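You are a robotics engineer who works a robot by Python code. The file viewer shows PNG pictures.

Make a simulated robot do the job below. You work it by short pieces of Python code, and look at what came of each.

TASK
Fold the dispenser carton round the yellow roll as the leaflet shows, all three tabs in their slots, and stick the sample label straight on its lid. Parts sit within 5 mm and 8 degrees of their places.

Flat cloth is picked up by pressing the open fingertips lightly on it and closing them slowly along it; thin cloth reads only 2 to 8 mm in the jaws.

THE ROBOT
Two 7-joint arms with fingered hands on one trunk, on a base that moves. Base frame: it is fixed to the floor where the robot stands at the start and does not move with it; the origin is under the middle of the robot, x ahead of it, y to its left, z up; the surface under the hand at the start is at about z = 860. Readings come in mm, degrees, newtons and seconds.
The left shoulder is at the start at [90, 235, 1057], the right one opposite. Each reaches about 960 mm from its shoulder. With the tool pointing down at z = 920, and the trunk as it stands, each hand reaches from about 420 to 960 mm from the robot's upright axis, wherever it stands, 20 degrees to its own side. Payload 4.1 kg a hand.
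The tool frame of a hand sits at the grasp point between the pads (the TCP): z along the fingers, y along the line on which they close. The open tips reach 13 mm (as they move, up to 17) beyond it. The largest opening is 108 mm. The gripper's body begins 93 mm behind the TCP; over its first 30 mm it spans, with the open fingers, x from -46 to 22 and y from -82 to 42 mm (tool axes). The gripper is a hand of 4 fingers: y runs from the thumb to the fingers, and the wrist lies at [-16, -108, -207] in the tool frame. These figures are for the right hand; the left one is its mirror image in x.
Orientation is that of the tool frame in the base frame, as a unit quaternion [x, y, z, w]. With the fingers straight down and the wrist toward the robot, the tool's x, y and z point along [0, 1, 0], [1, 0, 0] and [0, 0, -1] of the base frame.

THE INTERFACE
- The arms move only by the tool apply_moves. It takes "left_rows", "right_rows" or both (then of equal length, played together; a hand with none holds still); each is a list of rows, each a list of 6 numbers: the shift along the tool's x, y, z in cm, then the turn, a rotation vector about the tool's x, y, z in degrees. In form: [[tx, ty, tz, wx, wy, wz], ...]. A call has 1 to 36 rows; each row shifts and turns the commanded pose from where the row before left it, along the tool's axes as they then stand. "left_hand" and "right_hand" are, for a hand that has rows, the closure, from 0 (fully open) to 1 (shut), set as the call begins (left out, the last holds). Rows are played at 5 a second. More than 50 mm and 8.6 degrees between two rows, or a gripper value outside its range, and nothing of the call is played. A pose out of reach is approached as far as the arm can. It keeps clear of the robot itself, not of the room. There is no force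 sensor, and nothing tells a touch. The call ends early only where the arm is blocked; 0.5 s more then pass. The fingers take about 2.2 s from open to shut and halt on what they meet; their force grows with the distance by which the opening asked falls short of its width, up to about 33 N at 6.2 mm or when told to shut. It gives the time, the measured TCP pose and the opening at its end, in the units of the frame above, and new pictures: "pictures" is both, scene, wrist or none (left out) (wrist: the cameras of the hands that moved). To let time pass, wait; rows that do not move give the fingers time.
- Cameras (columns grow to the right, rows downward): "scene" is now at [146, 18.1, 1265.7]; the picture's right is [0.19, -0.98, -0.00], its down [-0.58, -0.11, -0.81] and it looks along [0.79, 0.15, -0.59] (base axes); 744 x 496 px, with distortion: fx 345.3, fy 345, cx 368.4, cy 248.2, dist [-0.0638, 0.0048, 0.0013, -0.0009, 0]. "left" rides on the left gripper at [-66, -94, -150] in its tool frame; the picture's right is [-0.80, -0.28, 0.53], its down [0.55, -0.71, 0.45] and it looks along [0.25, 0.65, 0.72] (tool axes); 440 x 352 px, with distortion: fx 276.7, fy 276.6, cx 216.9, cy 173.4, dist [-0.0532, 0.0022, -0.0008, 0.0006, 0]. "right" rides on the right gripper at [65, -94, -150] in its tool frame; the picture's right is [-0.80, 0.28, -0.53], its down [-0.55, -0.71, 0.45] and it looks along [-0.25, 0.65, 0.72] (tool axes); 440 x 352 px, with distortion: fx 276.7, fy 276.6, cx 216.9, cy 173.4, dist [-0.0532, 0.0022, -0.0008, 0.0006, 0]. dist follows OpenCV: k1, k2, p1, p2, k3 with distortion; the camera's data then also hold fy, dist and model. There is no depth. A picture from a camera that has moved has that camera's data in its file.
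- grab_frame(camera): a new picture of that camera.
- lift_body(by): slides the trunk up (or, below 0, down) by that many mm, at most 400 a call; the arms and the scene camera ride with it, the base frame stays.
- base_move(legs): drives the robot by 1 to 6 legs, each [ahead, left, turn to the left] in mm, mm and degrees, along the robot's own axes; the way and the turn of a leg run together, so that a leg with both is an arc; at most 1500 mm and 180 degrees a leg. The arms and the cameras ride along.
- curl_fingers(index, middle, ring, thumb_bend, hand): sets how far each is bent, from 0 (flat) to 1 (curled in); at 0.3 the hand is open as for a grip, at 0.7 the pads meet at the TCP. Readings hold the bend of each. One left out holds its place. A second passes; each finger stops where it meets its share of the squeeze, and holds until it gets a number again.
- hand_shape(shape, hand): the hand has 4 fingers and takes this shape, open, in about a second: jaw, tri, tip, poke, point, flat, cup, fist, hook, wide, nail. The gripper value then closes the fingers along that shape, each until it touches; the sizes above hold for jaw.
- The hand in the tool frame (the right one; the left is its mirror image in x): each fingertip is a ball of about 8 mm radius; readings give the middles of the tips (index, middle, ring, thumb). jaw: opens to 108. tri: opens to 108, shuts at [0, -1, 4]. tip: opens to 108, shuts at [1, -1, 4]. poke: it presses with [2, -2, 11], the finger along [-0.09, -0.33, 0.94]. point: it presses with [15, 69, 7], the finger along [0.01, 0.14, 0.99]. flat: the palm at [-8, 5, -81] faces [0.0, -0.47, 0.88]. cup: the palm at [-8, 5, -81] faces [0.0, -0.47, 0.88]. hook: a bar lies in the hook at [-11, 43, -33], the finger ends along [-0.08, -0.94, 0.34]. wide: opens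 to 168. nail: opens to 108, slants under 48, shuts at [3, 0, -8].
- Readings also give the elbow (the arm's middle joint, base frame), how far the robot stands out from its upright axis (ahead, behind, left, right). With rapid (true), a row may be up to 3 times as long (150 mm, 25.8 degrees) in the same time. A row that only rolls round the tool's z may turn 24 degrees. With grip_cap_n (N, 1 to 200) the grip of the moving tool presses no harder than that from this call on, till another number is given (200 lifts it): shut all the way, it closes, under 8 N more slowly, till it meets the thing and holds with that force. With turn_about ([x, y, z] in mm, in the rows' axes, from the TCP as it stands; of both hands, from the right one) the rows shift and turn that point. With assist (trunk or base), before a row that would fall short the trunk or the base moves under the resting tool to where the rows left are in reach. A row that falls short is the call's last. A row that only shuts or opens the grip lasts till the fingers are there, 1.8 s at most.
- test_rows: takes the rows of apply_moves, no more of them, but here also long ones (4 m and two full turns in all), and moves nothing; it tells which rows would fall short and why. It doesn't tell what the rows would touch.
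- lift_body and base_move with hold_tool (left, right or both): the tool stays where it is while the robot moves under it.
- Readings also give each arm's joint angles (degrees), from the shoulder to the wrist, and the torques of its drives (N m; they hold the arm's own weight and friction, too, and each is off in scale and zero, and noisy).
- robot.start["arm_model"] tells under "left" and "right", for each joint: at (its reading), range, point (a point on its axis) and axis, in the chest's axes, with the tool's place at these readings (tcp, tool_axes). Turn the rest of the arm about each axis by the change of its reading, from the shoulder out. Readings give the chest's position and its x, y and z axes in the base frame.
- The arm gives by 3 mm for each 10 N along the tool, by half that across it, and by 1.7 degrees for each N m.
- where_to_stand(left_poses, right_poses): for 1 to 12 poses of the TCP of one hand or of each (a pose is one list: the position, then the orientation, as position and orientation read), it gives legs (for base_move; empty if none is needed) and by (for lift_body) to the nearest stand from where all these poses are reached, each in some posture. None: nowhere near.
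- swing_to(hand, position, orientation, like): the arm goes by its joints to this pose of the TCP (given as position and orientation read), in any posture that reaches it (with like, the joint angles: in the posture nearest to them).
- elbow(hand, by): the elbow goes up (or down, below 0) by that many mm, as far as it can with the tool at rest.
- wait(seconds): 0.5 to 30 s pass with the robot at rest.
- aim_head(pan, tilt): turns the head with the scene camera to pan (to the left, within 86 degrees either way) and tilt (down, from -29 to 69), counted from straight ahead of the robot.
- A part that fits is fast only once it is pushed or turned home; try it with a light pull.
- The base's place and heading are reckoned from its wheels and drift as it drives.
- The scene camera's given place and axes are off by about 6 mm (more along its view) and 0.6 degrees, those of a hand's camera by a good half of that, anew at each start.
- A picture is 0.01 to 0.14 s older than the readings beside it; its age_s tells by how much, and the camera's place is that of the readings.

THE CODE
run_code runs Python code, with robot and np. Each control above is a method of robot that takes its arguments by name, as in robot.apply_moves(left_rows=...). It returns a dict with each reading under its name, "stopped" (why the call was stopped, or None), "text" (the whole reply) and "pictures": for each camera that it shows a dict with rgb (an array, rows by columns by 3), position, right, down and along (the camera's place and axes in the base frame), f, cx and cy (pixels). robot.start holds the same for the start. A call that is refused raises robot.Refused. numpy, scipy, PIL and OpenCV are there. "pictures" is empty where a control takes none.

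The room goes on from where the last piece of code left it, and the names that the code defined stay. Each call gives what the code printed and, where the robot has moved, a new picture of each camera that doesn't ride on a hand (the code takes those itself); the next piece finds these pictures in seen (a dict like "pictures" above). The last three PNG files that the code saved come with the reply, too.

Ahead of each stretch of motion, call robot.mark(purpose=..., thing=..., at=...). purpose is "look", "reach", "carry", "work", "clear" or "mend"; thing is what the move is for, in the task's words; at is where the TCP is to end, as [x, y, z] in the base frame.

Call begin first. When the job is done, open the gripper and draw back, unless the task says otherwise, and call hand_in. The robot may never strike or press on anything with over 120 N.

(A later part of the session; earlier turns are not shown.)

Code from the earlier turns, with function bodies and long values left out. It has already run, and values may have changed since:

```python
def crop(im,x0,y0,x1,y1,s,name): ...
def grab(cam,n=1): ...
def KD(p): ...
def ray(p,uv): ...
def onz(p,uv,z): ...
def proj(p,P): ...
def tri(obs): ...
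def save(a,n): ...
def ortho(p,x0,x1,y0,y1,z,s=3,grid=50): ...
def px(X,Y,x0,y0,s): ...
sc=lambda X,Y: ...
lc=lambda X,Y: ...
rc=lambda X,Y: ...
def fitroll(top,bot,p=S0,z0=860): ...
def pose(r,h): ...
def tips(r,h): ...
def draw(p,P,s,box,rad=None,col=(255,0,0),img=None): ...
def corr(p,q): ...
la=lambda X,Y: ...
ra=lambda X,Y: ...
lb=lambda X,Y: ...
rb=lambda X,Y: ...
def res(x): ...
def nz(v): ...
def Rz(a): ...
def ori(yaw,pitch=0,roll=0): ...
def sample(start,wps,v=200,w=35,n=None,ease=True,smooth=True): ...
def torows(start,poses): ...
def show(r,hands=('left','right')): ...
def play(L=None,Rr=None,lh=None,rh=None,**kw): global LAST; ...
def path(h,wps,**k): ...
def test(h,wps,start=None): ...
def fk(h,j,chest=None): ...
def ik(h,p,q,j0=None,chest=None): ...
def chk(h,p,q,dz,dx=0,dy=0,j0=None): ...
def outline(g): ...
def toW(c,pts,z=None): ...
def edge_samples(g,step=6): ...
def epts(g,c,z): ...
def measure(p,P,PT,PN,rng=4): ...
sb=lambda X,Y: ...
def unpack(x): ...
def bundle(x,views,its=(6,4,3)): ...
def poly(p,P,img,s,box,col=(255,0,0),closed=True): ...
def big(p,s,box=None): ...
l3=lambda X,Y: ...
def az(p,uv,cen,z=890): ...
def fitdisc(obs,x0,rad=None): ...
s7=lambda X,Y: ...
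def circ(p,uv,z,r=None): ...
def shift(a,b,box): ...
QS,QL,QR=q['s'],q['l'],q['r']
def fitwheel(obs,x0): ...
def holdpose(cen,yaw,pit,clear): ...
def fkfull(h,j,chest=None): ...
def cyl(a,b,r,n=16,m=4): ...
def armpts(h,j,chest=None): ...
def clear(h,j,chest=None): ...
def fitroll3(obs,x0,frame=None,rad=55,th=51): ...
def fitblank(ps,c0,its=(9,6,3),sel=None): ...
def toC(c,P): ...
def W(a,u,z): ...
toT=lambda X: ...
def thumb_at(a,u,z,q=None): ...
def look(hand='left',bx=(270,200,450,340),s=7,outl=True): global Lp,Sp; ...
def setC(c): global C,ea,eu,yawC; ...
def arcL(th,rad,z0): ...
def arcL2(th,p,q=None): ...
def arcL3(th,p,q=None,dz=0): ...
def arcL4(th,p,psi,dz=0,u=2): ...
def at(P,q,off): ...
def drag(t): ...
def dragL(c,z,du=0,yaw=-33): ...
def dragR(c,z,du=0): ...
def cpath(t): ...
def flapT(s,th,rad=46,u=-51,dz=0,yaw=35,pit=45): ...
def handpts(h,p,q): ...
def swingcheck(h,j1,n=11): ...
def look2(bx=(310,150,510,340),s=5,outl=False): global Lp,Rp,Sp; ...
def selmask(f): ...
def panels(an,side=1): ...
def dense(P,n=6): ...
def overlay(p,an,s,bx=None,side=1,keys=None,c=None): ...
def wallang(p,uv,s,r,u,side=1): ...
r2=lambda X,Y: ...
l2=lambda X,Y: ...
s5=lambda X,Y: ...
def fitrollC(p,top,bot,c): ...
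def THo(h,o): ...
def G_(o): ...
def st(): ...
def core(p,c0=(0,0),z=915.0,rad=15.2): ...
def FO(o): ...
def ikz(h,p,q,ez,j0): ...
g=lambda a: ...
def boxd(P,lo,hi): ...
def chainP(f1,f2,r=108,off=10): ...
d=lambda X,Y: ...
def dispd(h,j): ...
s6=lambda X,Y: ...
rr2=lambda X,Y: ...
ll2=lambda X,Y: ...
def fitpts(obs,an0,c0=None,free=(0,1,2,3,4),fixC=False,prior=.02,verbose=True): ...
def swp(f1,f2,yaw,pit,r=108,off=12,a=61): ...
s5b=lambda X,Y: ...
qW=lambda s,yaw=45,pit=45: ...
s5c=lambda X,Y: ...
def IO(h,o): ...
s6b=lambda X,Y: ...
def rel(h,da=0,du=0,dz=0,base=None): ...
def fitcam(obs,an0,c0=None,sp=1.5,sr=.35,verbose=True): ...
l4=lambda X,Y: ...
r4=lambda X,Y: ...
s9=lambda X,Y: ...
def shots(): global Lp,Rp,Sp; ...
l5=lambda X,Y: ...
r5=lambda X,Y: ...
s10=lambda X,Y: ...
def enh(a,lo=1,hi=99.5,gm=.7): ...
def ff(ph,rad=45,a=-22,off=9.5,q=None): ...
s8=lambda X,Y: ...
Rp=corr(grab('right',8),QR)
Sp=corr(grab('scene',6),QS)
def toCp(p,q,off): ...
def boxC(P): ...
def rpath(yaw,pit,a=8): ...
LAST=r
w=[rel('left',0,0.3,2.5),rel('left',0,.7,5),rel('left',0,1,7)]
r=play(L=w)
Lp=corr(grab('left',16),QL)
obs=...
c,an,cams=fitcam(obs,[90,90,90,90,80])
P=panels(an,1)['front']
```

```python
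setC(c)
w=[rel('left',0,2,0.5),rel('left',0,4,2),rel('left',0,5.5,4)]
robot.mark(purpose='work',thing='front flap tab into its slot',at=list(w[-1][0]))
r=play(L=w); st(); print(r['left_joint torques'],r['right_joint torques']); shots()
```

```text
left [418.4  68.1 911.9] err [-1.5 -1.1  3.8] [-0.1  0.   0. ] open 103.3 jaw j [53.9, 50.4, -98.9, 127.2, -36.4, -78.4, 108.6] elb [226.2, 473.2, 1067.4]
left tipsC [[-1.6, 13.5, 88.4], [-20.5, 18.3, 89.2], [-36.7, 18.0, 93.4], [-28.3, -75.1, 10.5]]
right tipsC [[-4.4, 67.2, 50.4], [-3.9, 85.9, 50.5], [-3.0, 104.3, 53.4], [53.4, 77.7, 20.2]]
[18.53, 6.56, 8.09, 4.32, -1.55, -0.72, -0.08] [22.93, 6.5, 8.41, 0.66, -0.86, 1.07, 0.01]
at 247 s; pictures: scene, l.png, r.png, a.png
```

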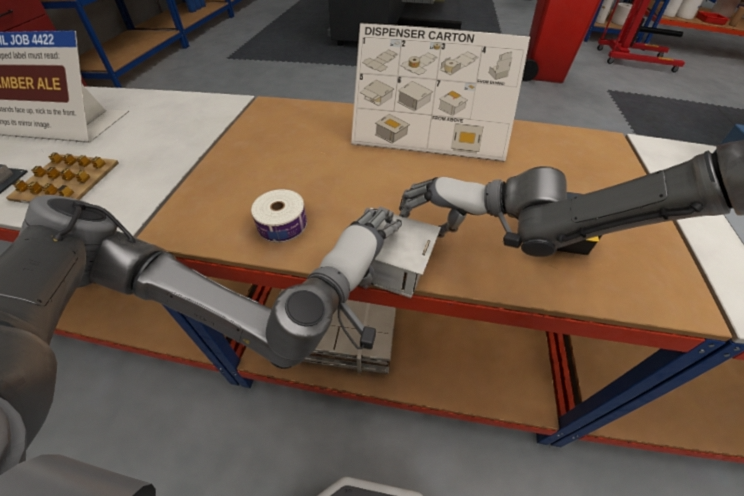

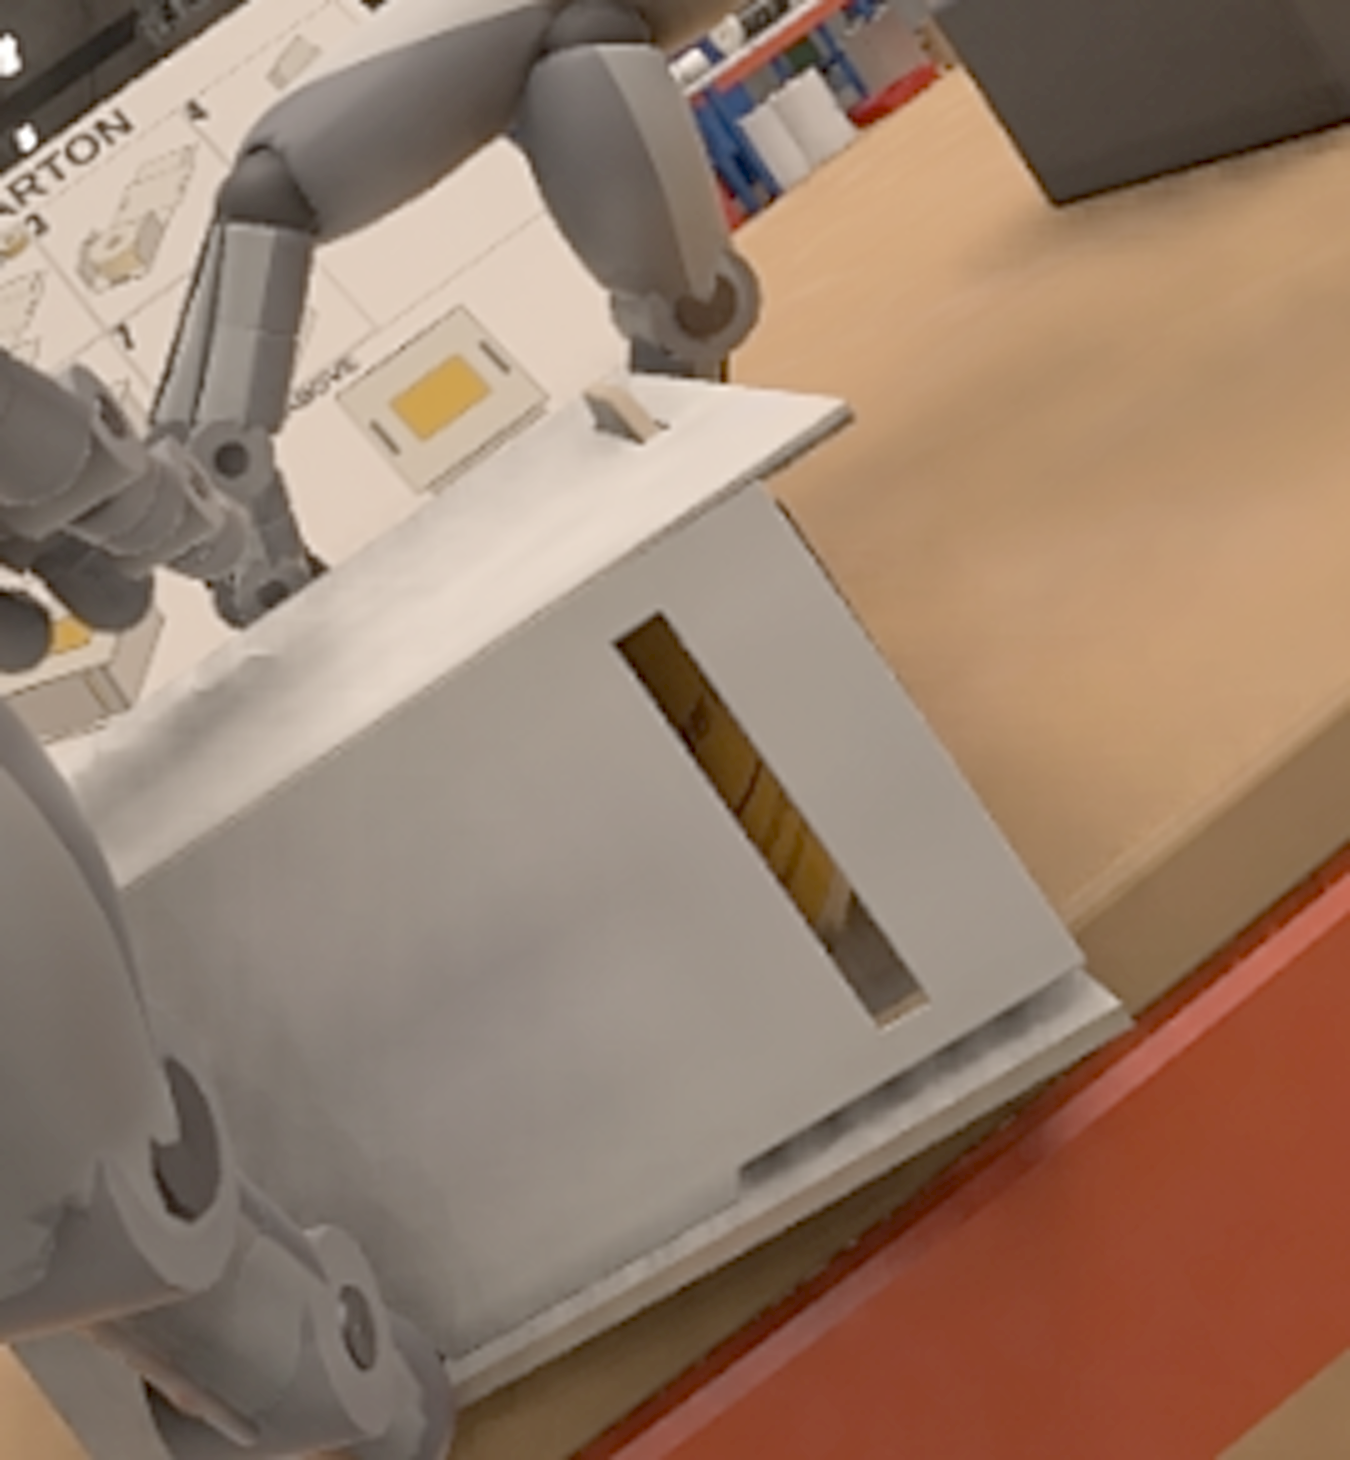

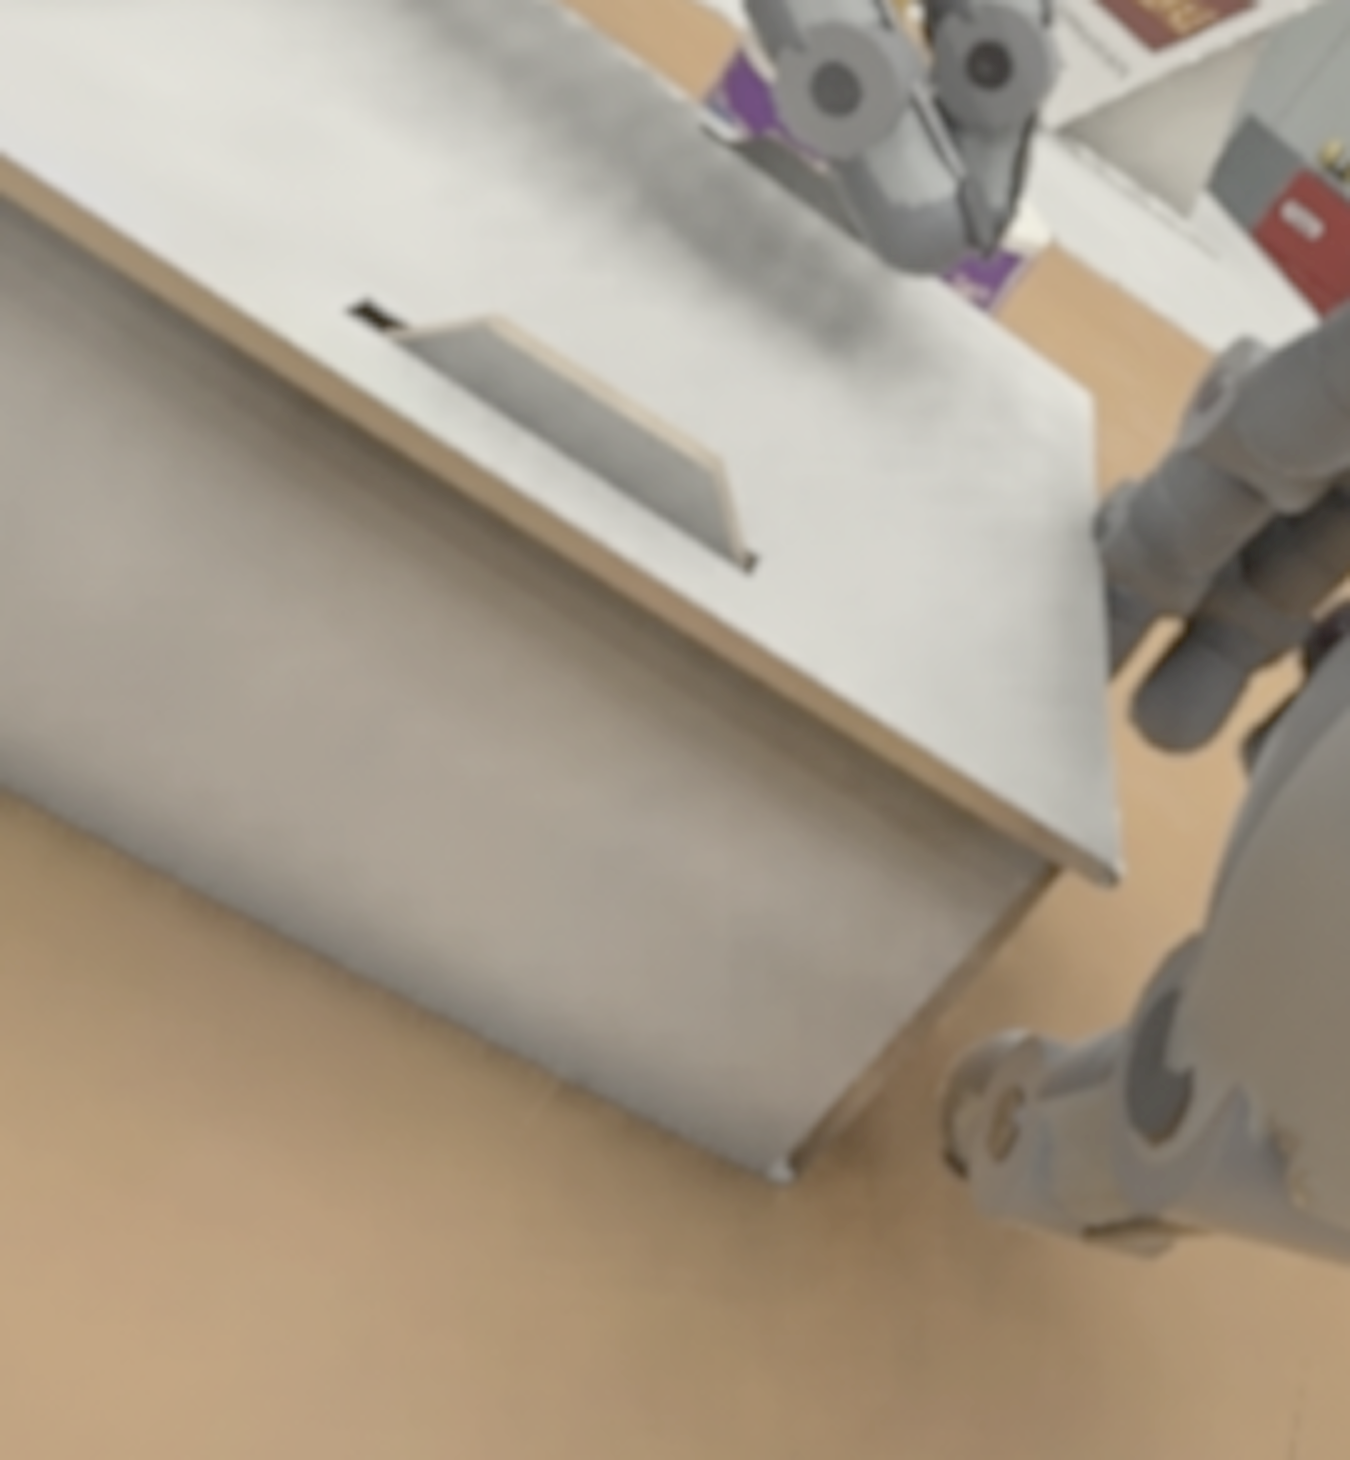

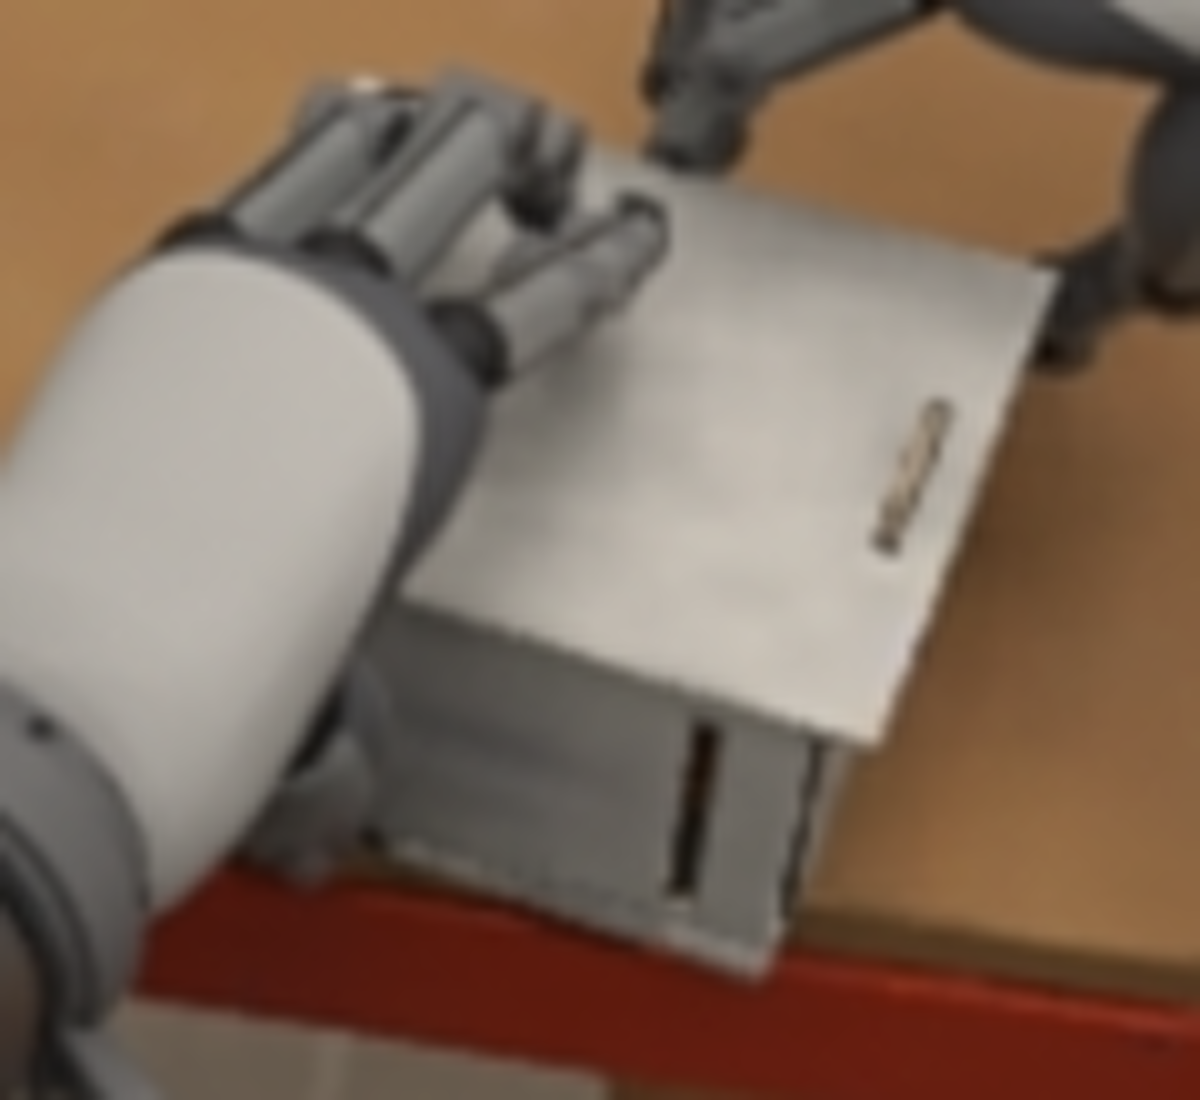

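```python
w=[rel('left',0.5,2.5,1.5),rel('left',1,5.5,2),rel('left',1.5,8,2)]
robot.mark(purpose='work',thing='front flap tab into its slot',at=list(w[-1][0]))
r=play(L=w); st(); print(r['left_joint torques'],r['right_joint torques']); shots()
```

```text
left [424.5  64.9 913. ] err [-3.  -1.4  2.9] [0.2 0.6 0. ] open 103.9 jaw j [54.6, 50.0, -98.2, 126.7, -34.6, -77.8, 108.1] elb [229.3, 472.7, 1069.7]
left tipsC [[0.6, 20.5, 89.0], [-18.3, 25.3, 89.8], [-34.5, 25.0, 94.1], [-26.7, -70.9, 10.3]]
right tipsC [[-4.2, 67.1, 50.4], [-3.7, 85.9, 50.5], [-2.8, 104.3, 53.4], [53.6, 77.6, 20.2]]
[18.81, 6.78, 8.41, 2.69, -1.31, -0.74, -0.11] [23.94, 5.63, 7.98, 1.23, -1.0, 1.39, 0.06]
at 248 s; pictures: scene, l.png, r.png, a.png
```

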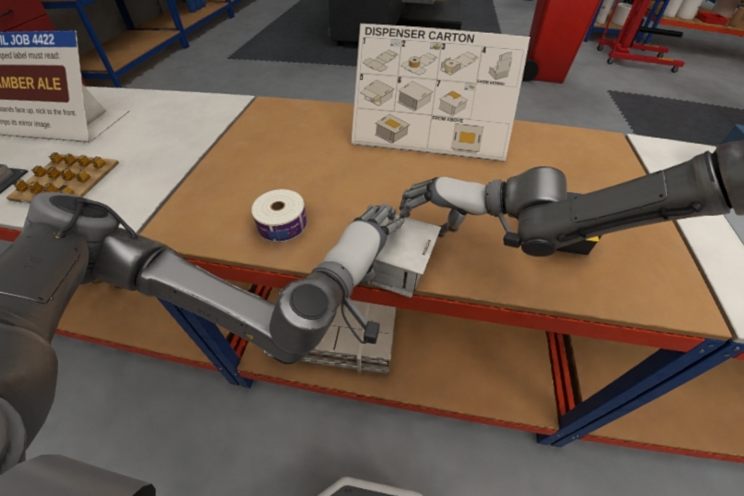

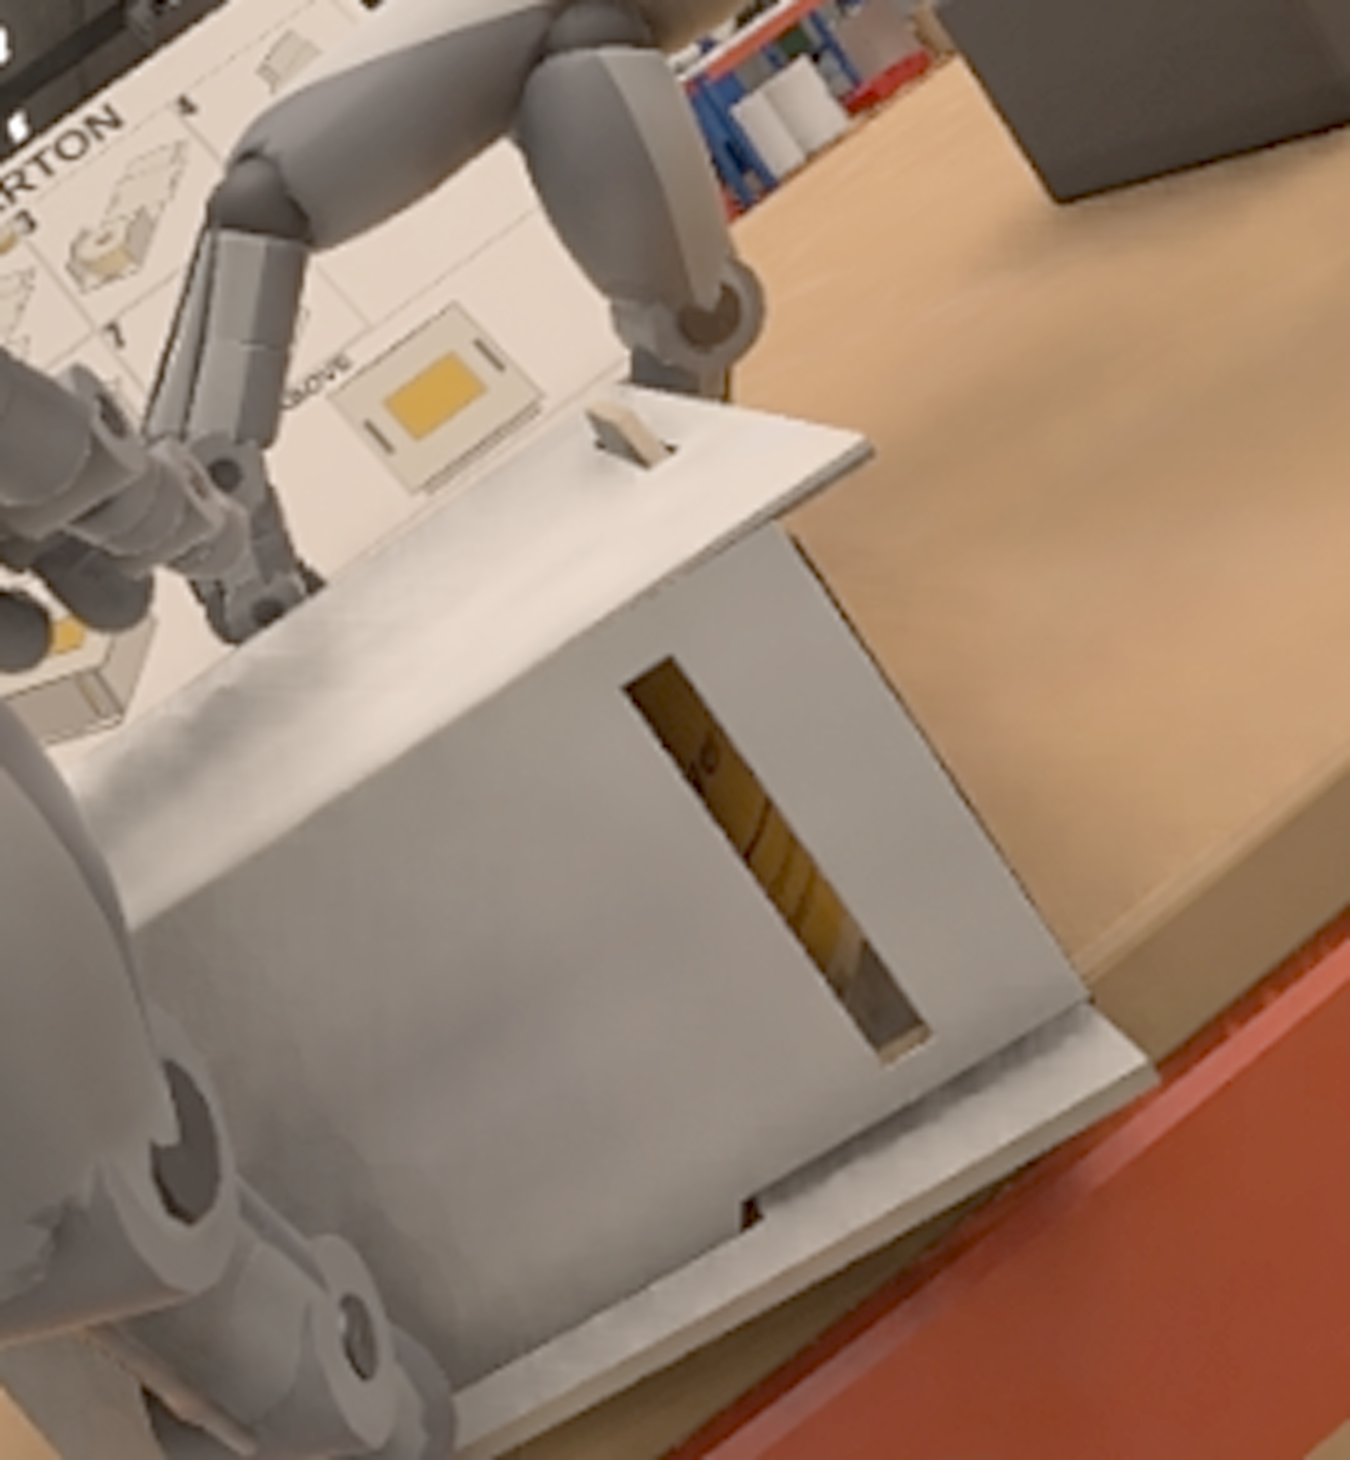

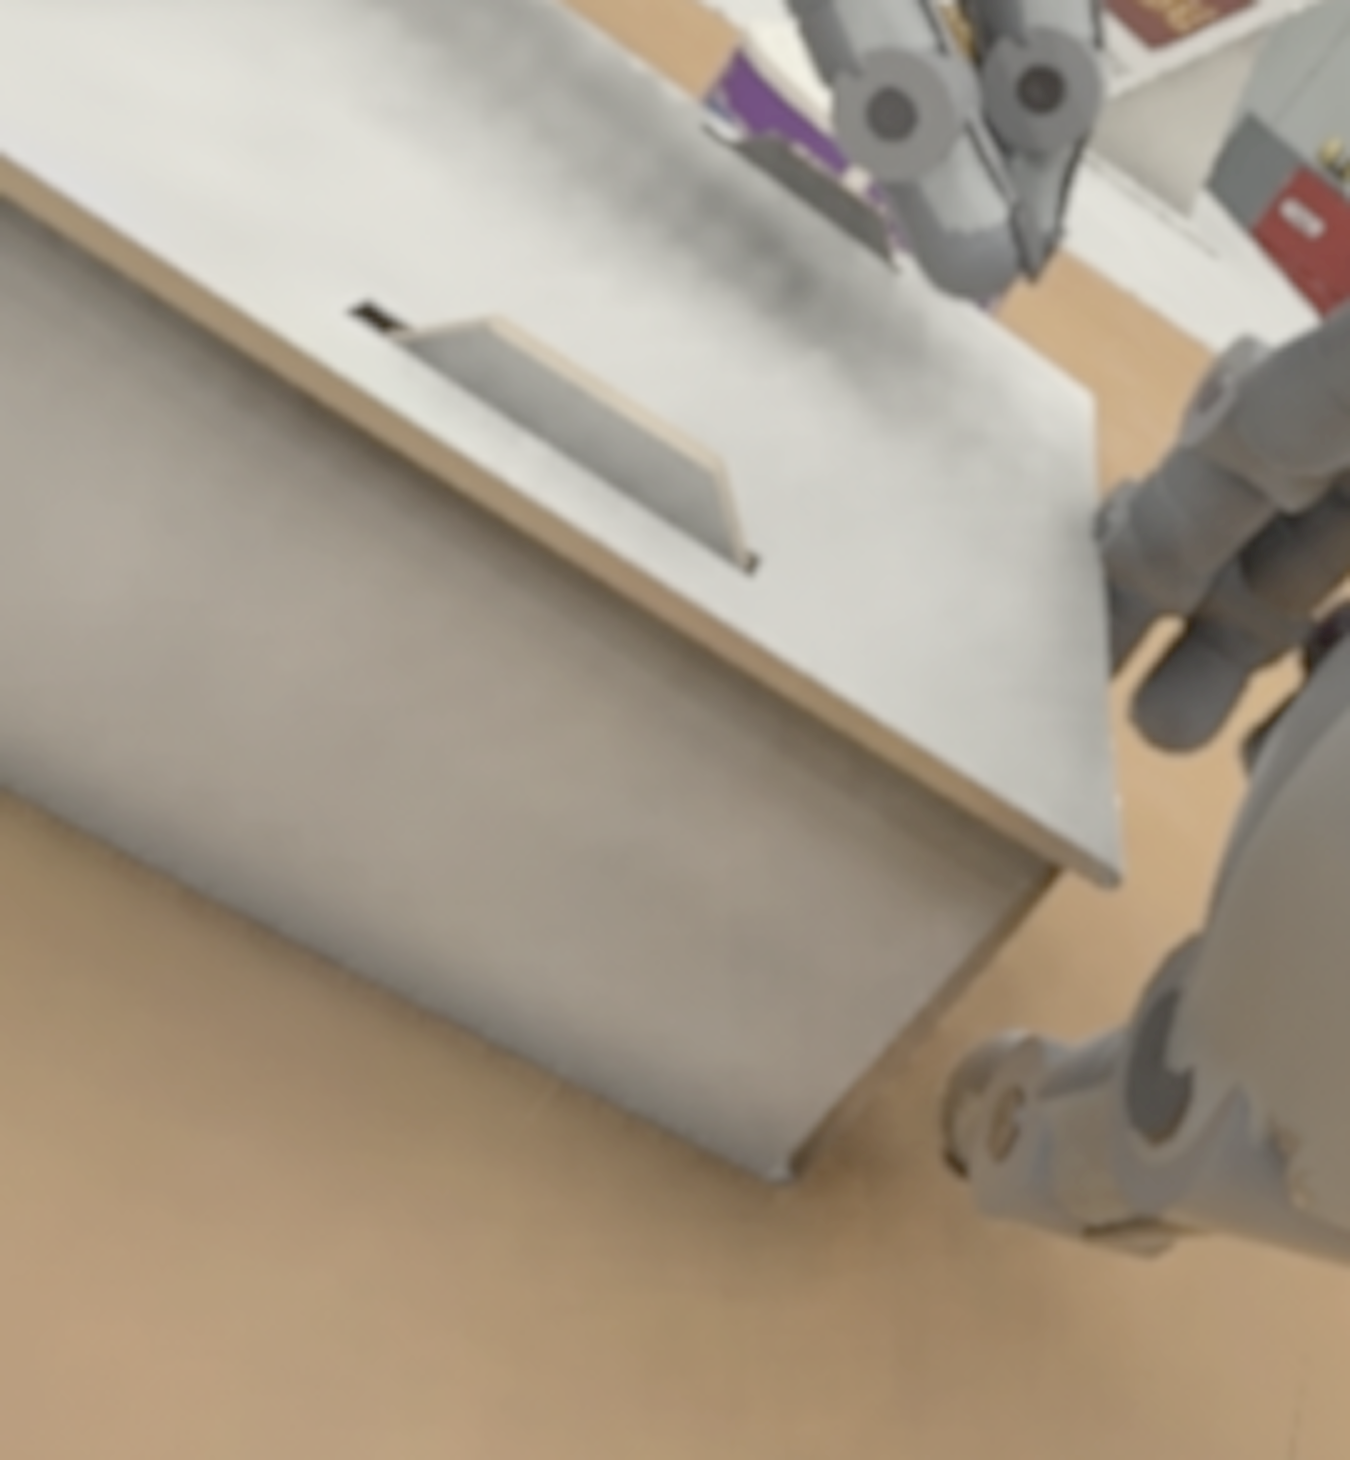

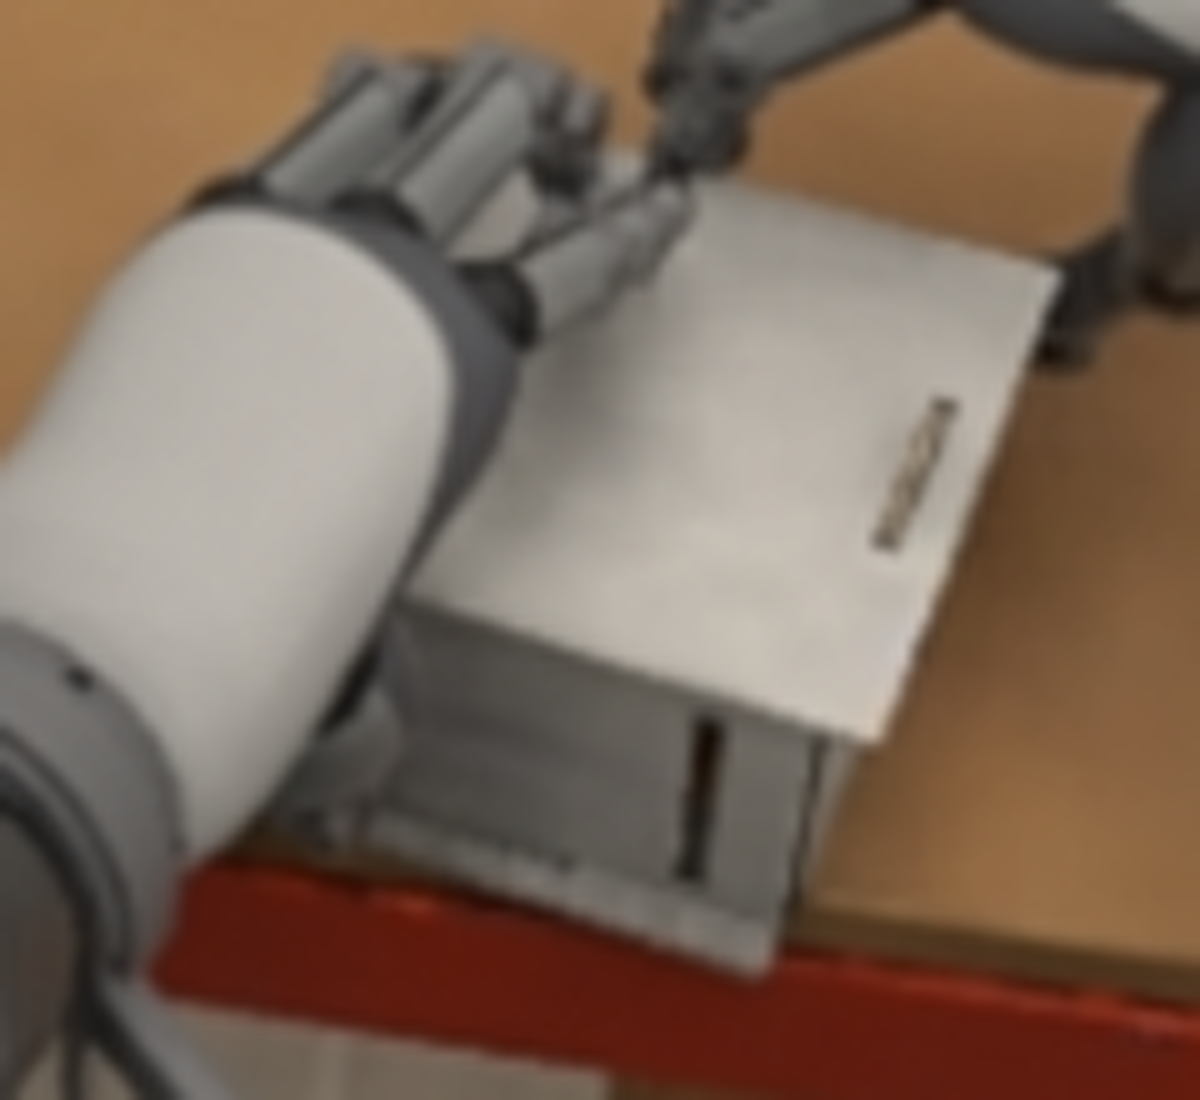

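```python
w=[rel('left',0,2,0)]
robot.mark(purpose='work',thing='press the front tab home in its slot',at=list(w[-1][0]))
r=play(L=w)
r=robot.curl_fingers(index=.585,middle=.59,ring=.625,hand='left'); LAST=r
show(r); st(); print(r['left_bend'],r['left_joint torques']); shots()
```

```text
left [426.6  63.5 914.1] err [-2.9 -2.4  4. ] [0.3 0.7 0.2] open 103.9 jaw j [54.7, 49.9, -98.1, 126.6, -34.2, -77.7, 108.0] elb [227.9, 468.2, 1072.6]
left [427.4  63.8 918.6] err [-2.1 -2.1  8.5] [ 0.1 -0.3  0. ] open 86.7 fingers j [54.7, 49.9, -98.0, 126.4, -35.1, -77.9, 108.0] elb [229.2, 468.8, 1072.7]
right [515.6   7.3 898.1] err [0.  0.9 0.3] [ 0.2  0.2 -0.3] open 50.8 jaw j [90.9, 44.1, -121.4, 98.8, 70.3, 23.5, 16.8] elb [310.0, -378.4, 1253.8]
left tipsC [[0.3, 7.4, 76.0], [-19.7, 5.5, 73.7], [-38.3, -2.4, 73.0], [-26.1, -70.0, 14.4]]
right tipsC [[-3.9, 67.0, 49.7], [-3.1, 86.1, 50.3], [-2.2, 104.5, 53.2], [54.1, 77.6, 20.0]]
[0.48, 0.53, 0.59, 0.33] [13.33, 5.31, 3.44, 2.03, 0.97, 0.05, 0.02]
at 249 s; pictures: scene, l.png, r.png, a.png
```

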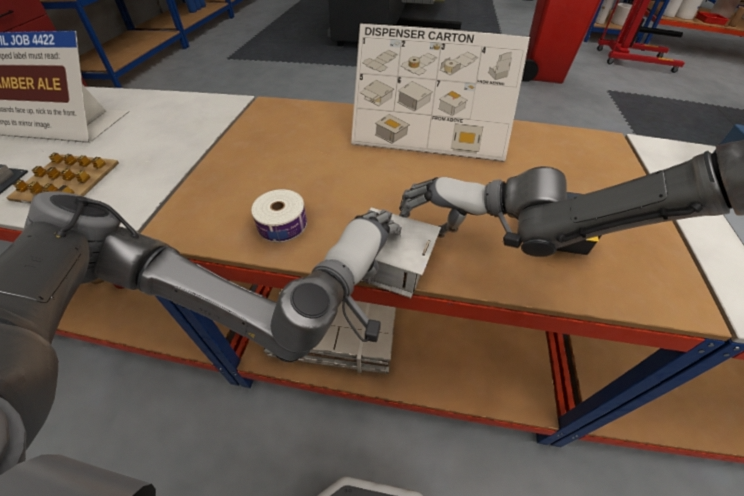

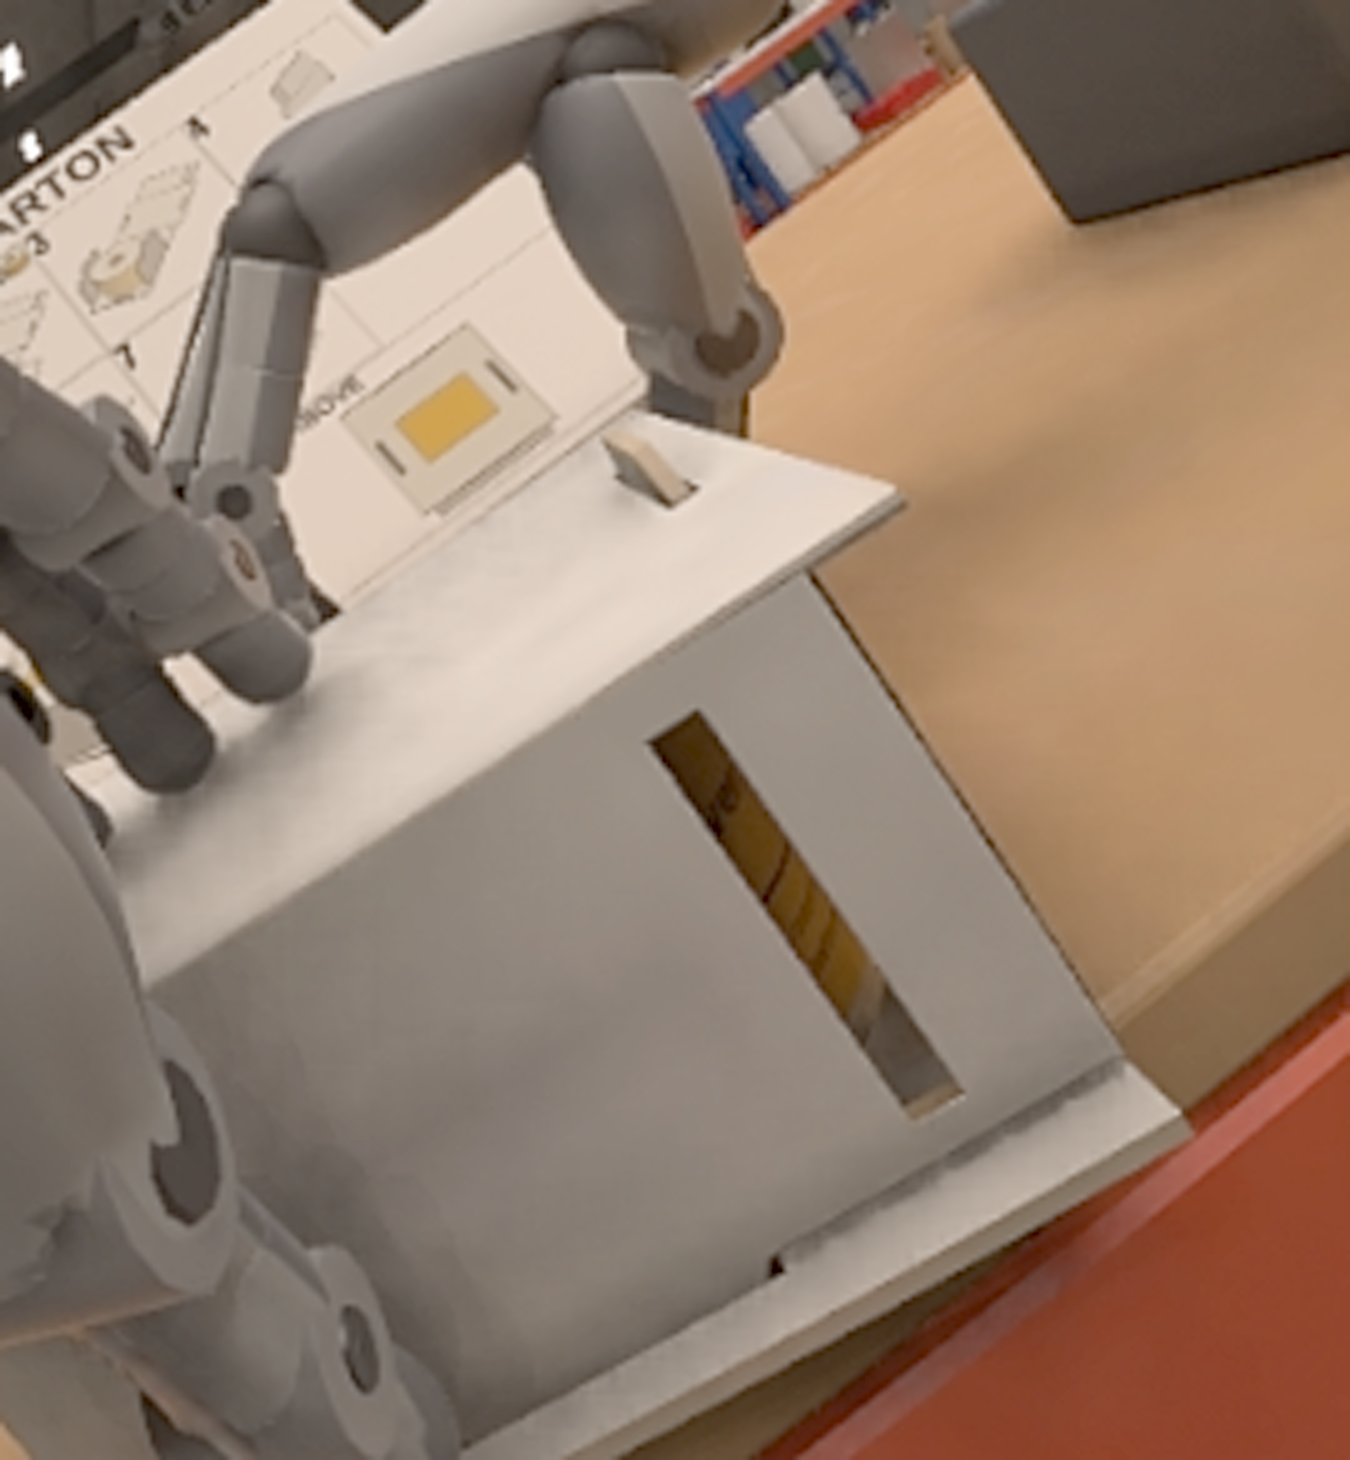

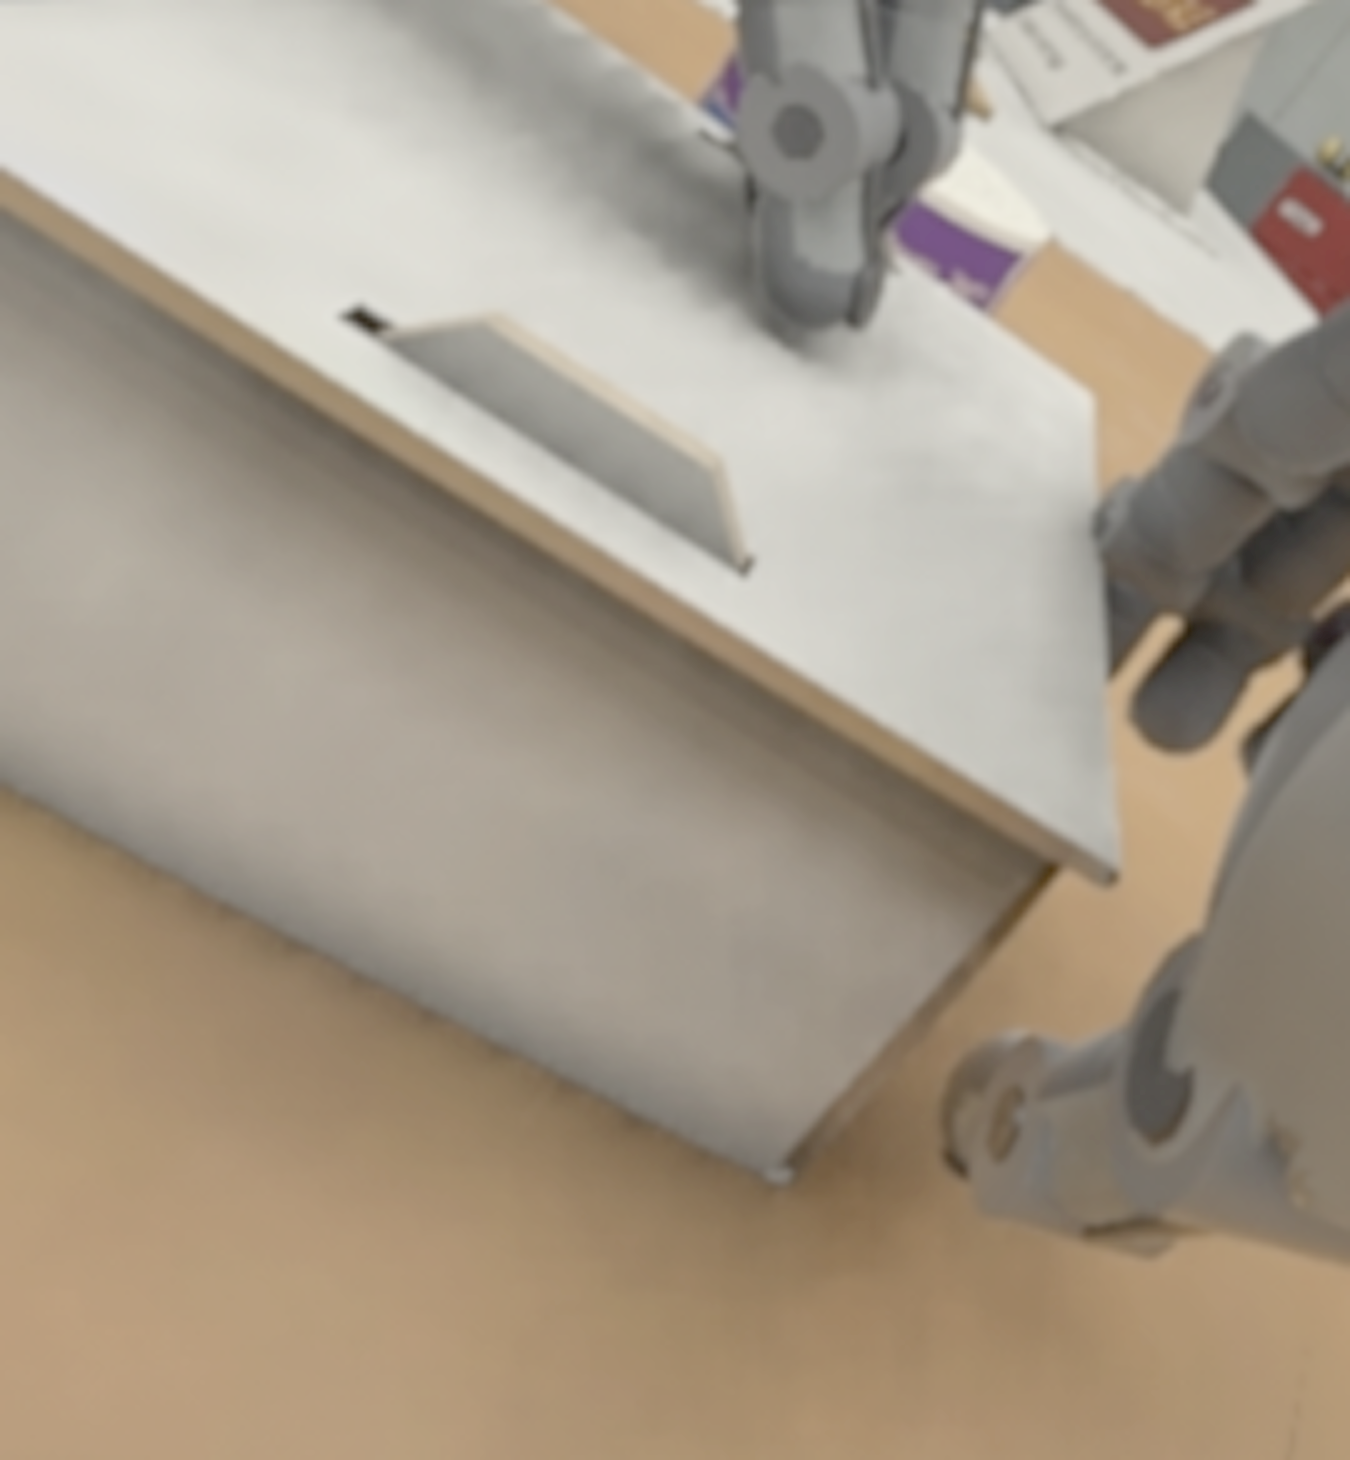

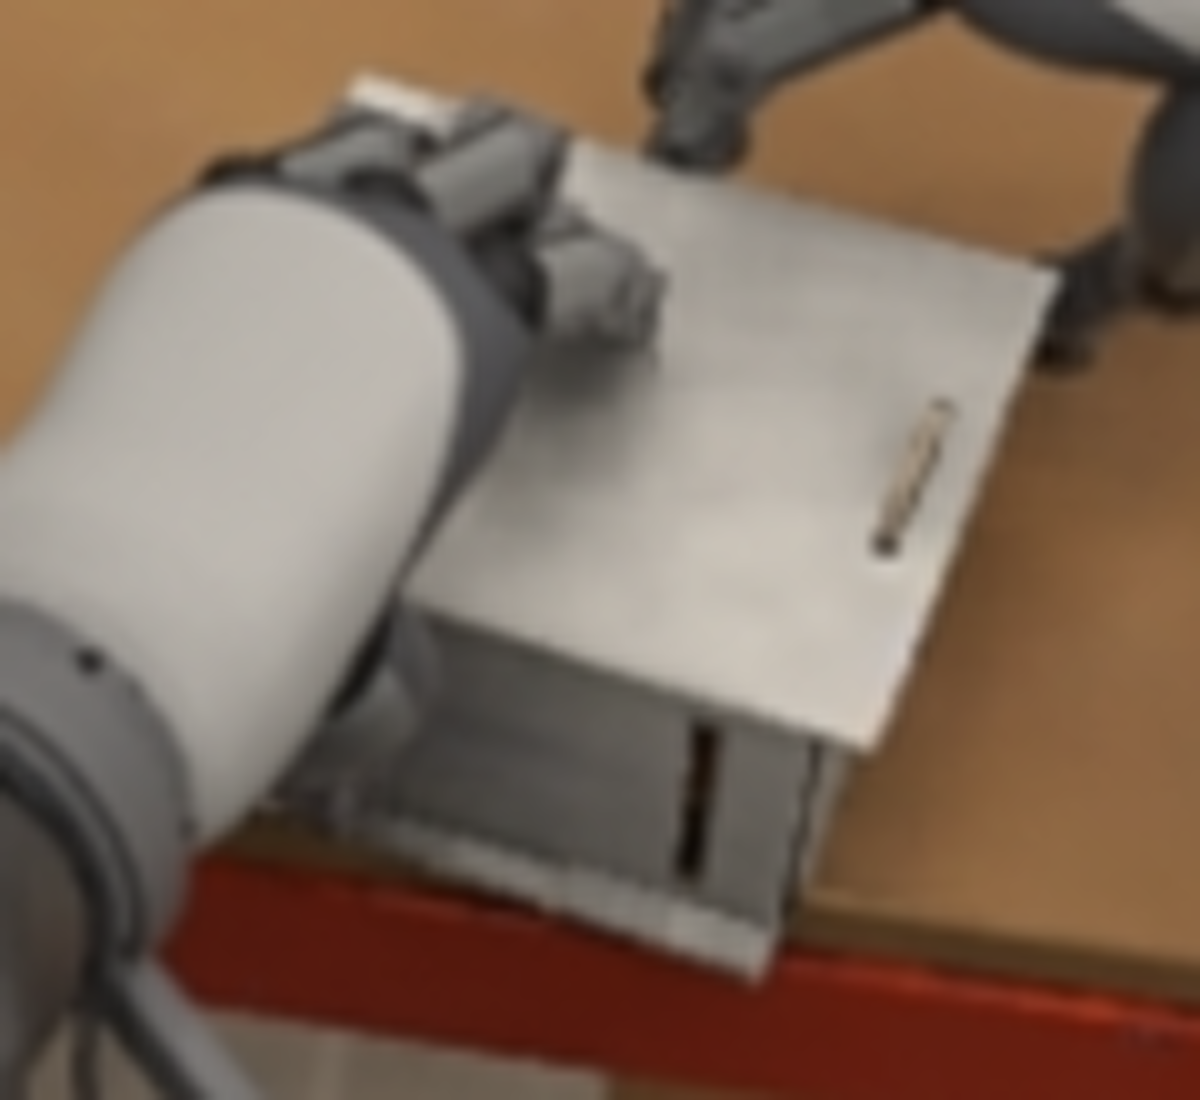

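```python
r=robot.wait(seconds=0.8); LAST=r
show(r); st(); print(r['left_bend'],r['left_joint torques']); shots()
```

```text
left [429.4  62.3 918.8] err [-0.1 -3.6  8.7] [ 0.3 -0.8 -0. ] open 84.4 fingers j [54.8, 49.8, -98.0, 126.2, -35.5, -77.9, 108.0] elb [229.2, 468.8, 1072.7]
right [515.4   7.4 898.5] err [-0.2  1.   0.7] [ 0.2  0.1 -0.2] open 50.2 jaw j [90.9, 44.1, -121.4, 98.8, 70.2, 23.6, 16.8] elb [310.0, -378.4, 1253.8]
left tipsC [[1.2, 7.3, 74.6], [-17.6, 4.2, 73.8], [-37.9, -1.6, 72.8], [-24.8, -66.7, 14.1]]
right tipsC [[-5.2, 67.1, 50.6], [-3.2, 85.8, 50.7], [-2.3, 104.2, 53.6], [54.1, 77.4, 20.4]]
[0.51, 0.55, 0.61, 0.33] [12.34, 5.97, 3.31, 2.13, 1.21, 0.07, 0.03]
at 250 s; pictures: scene, l.png, r.png, a.png
```

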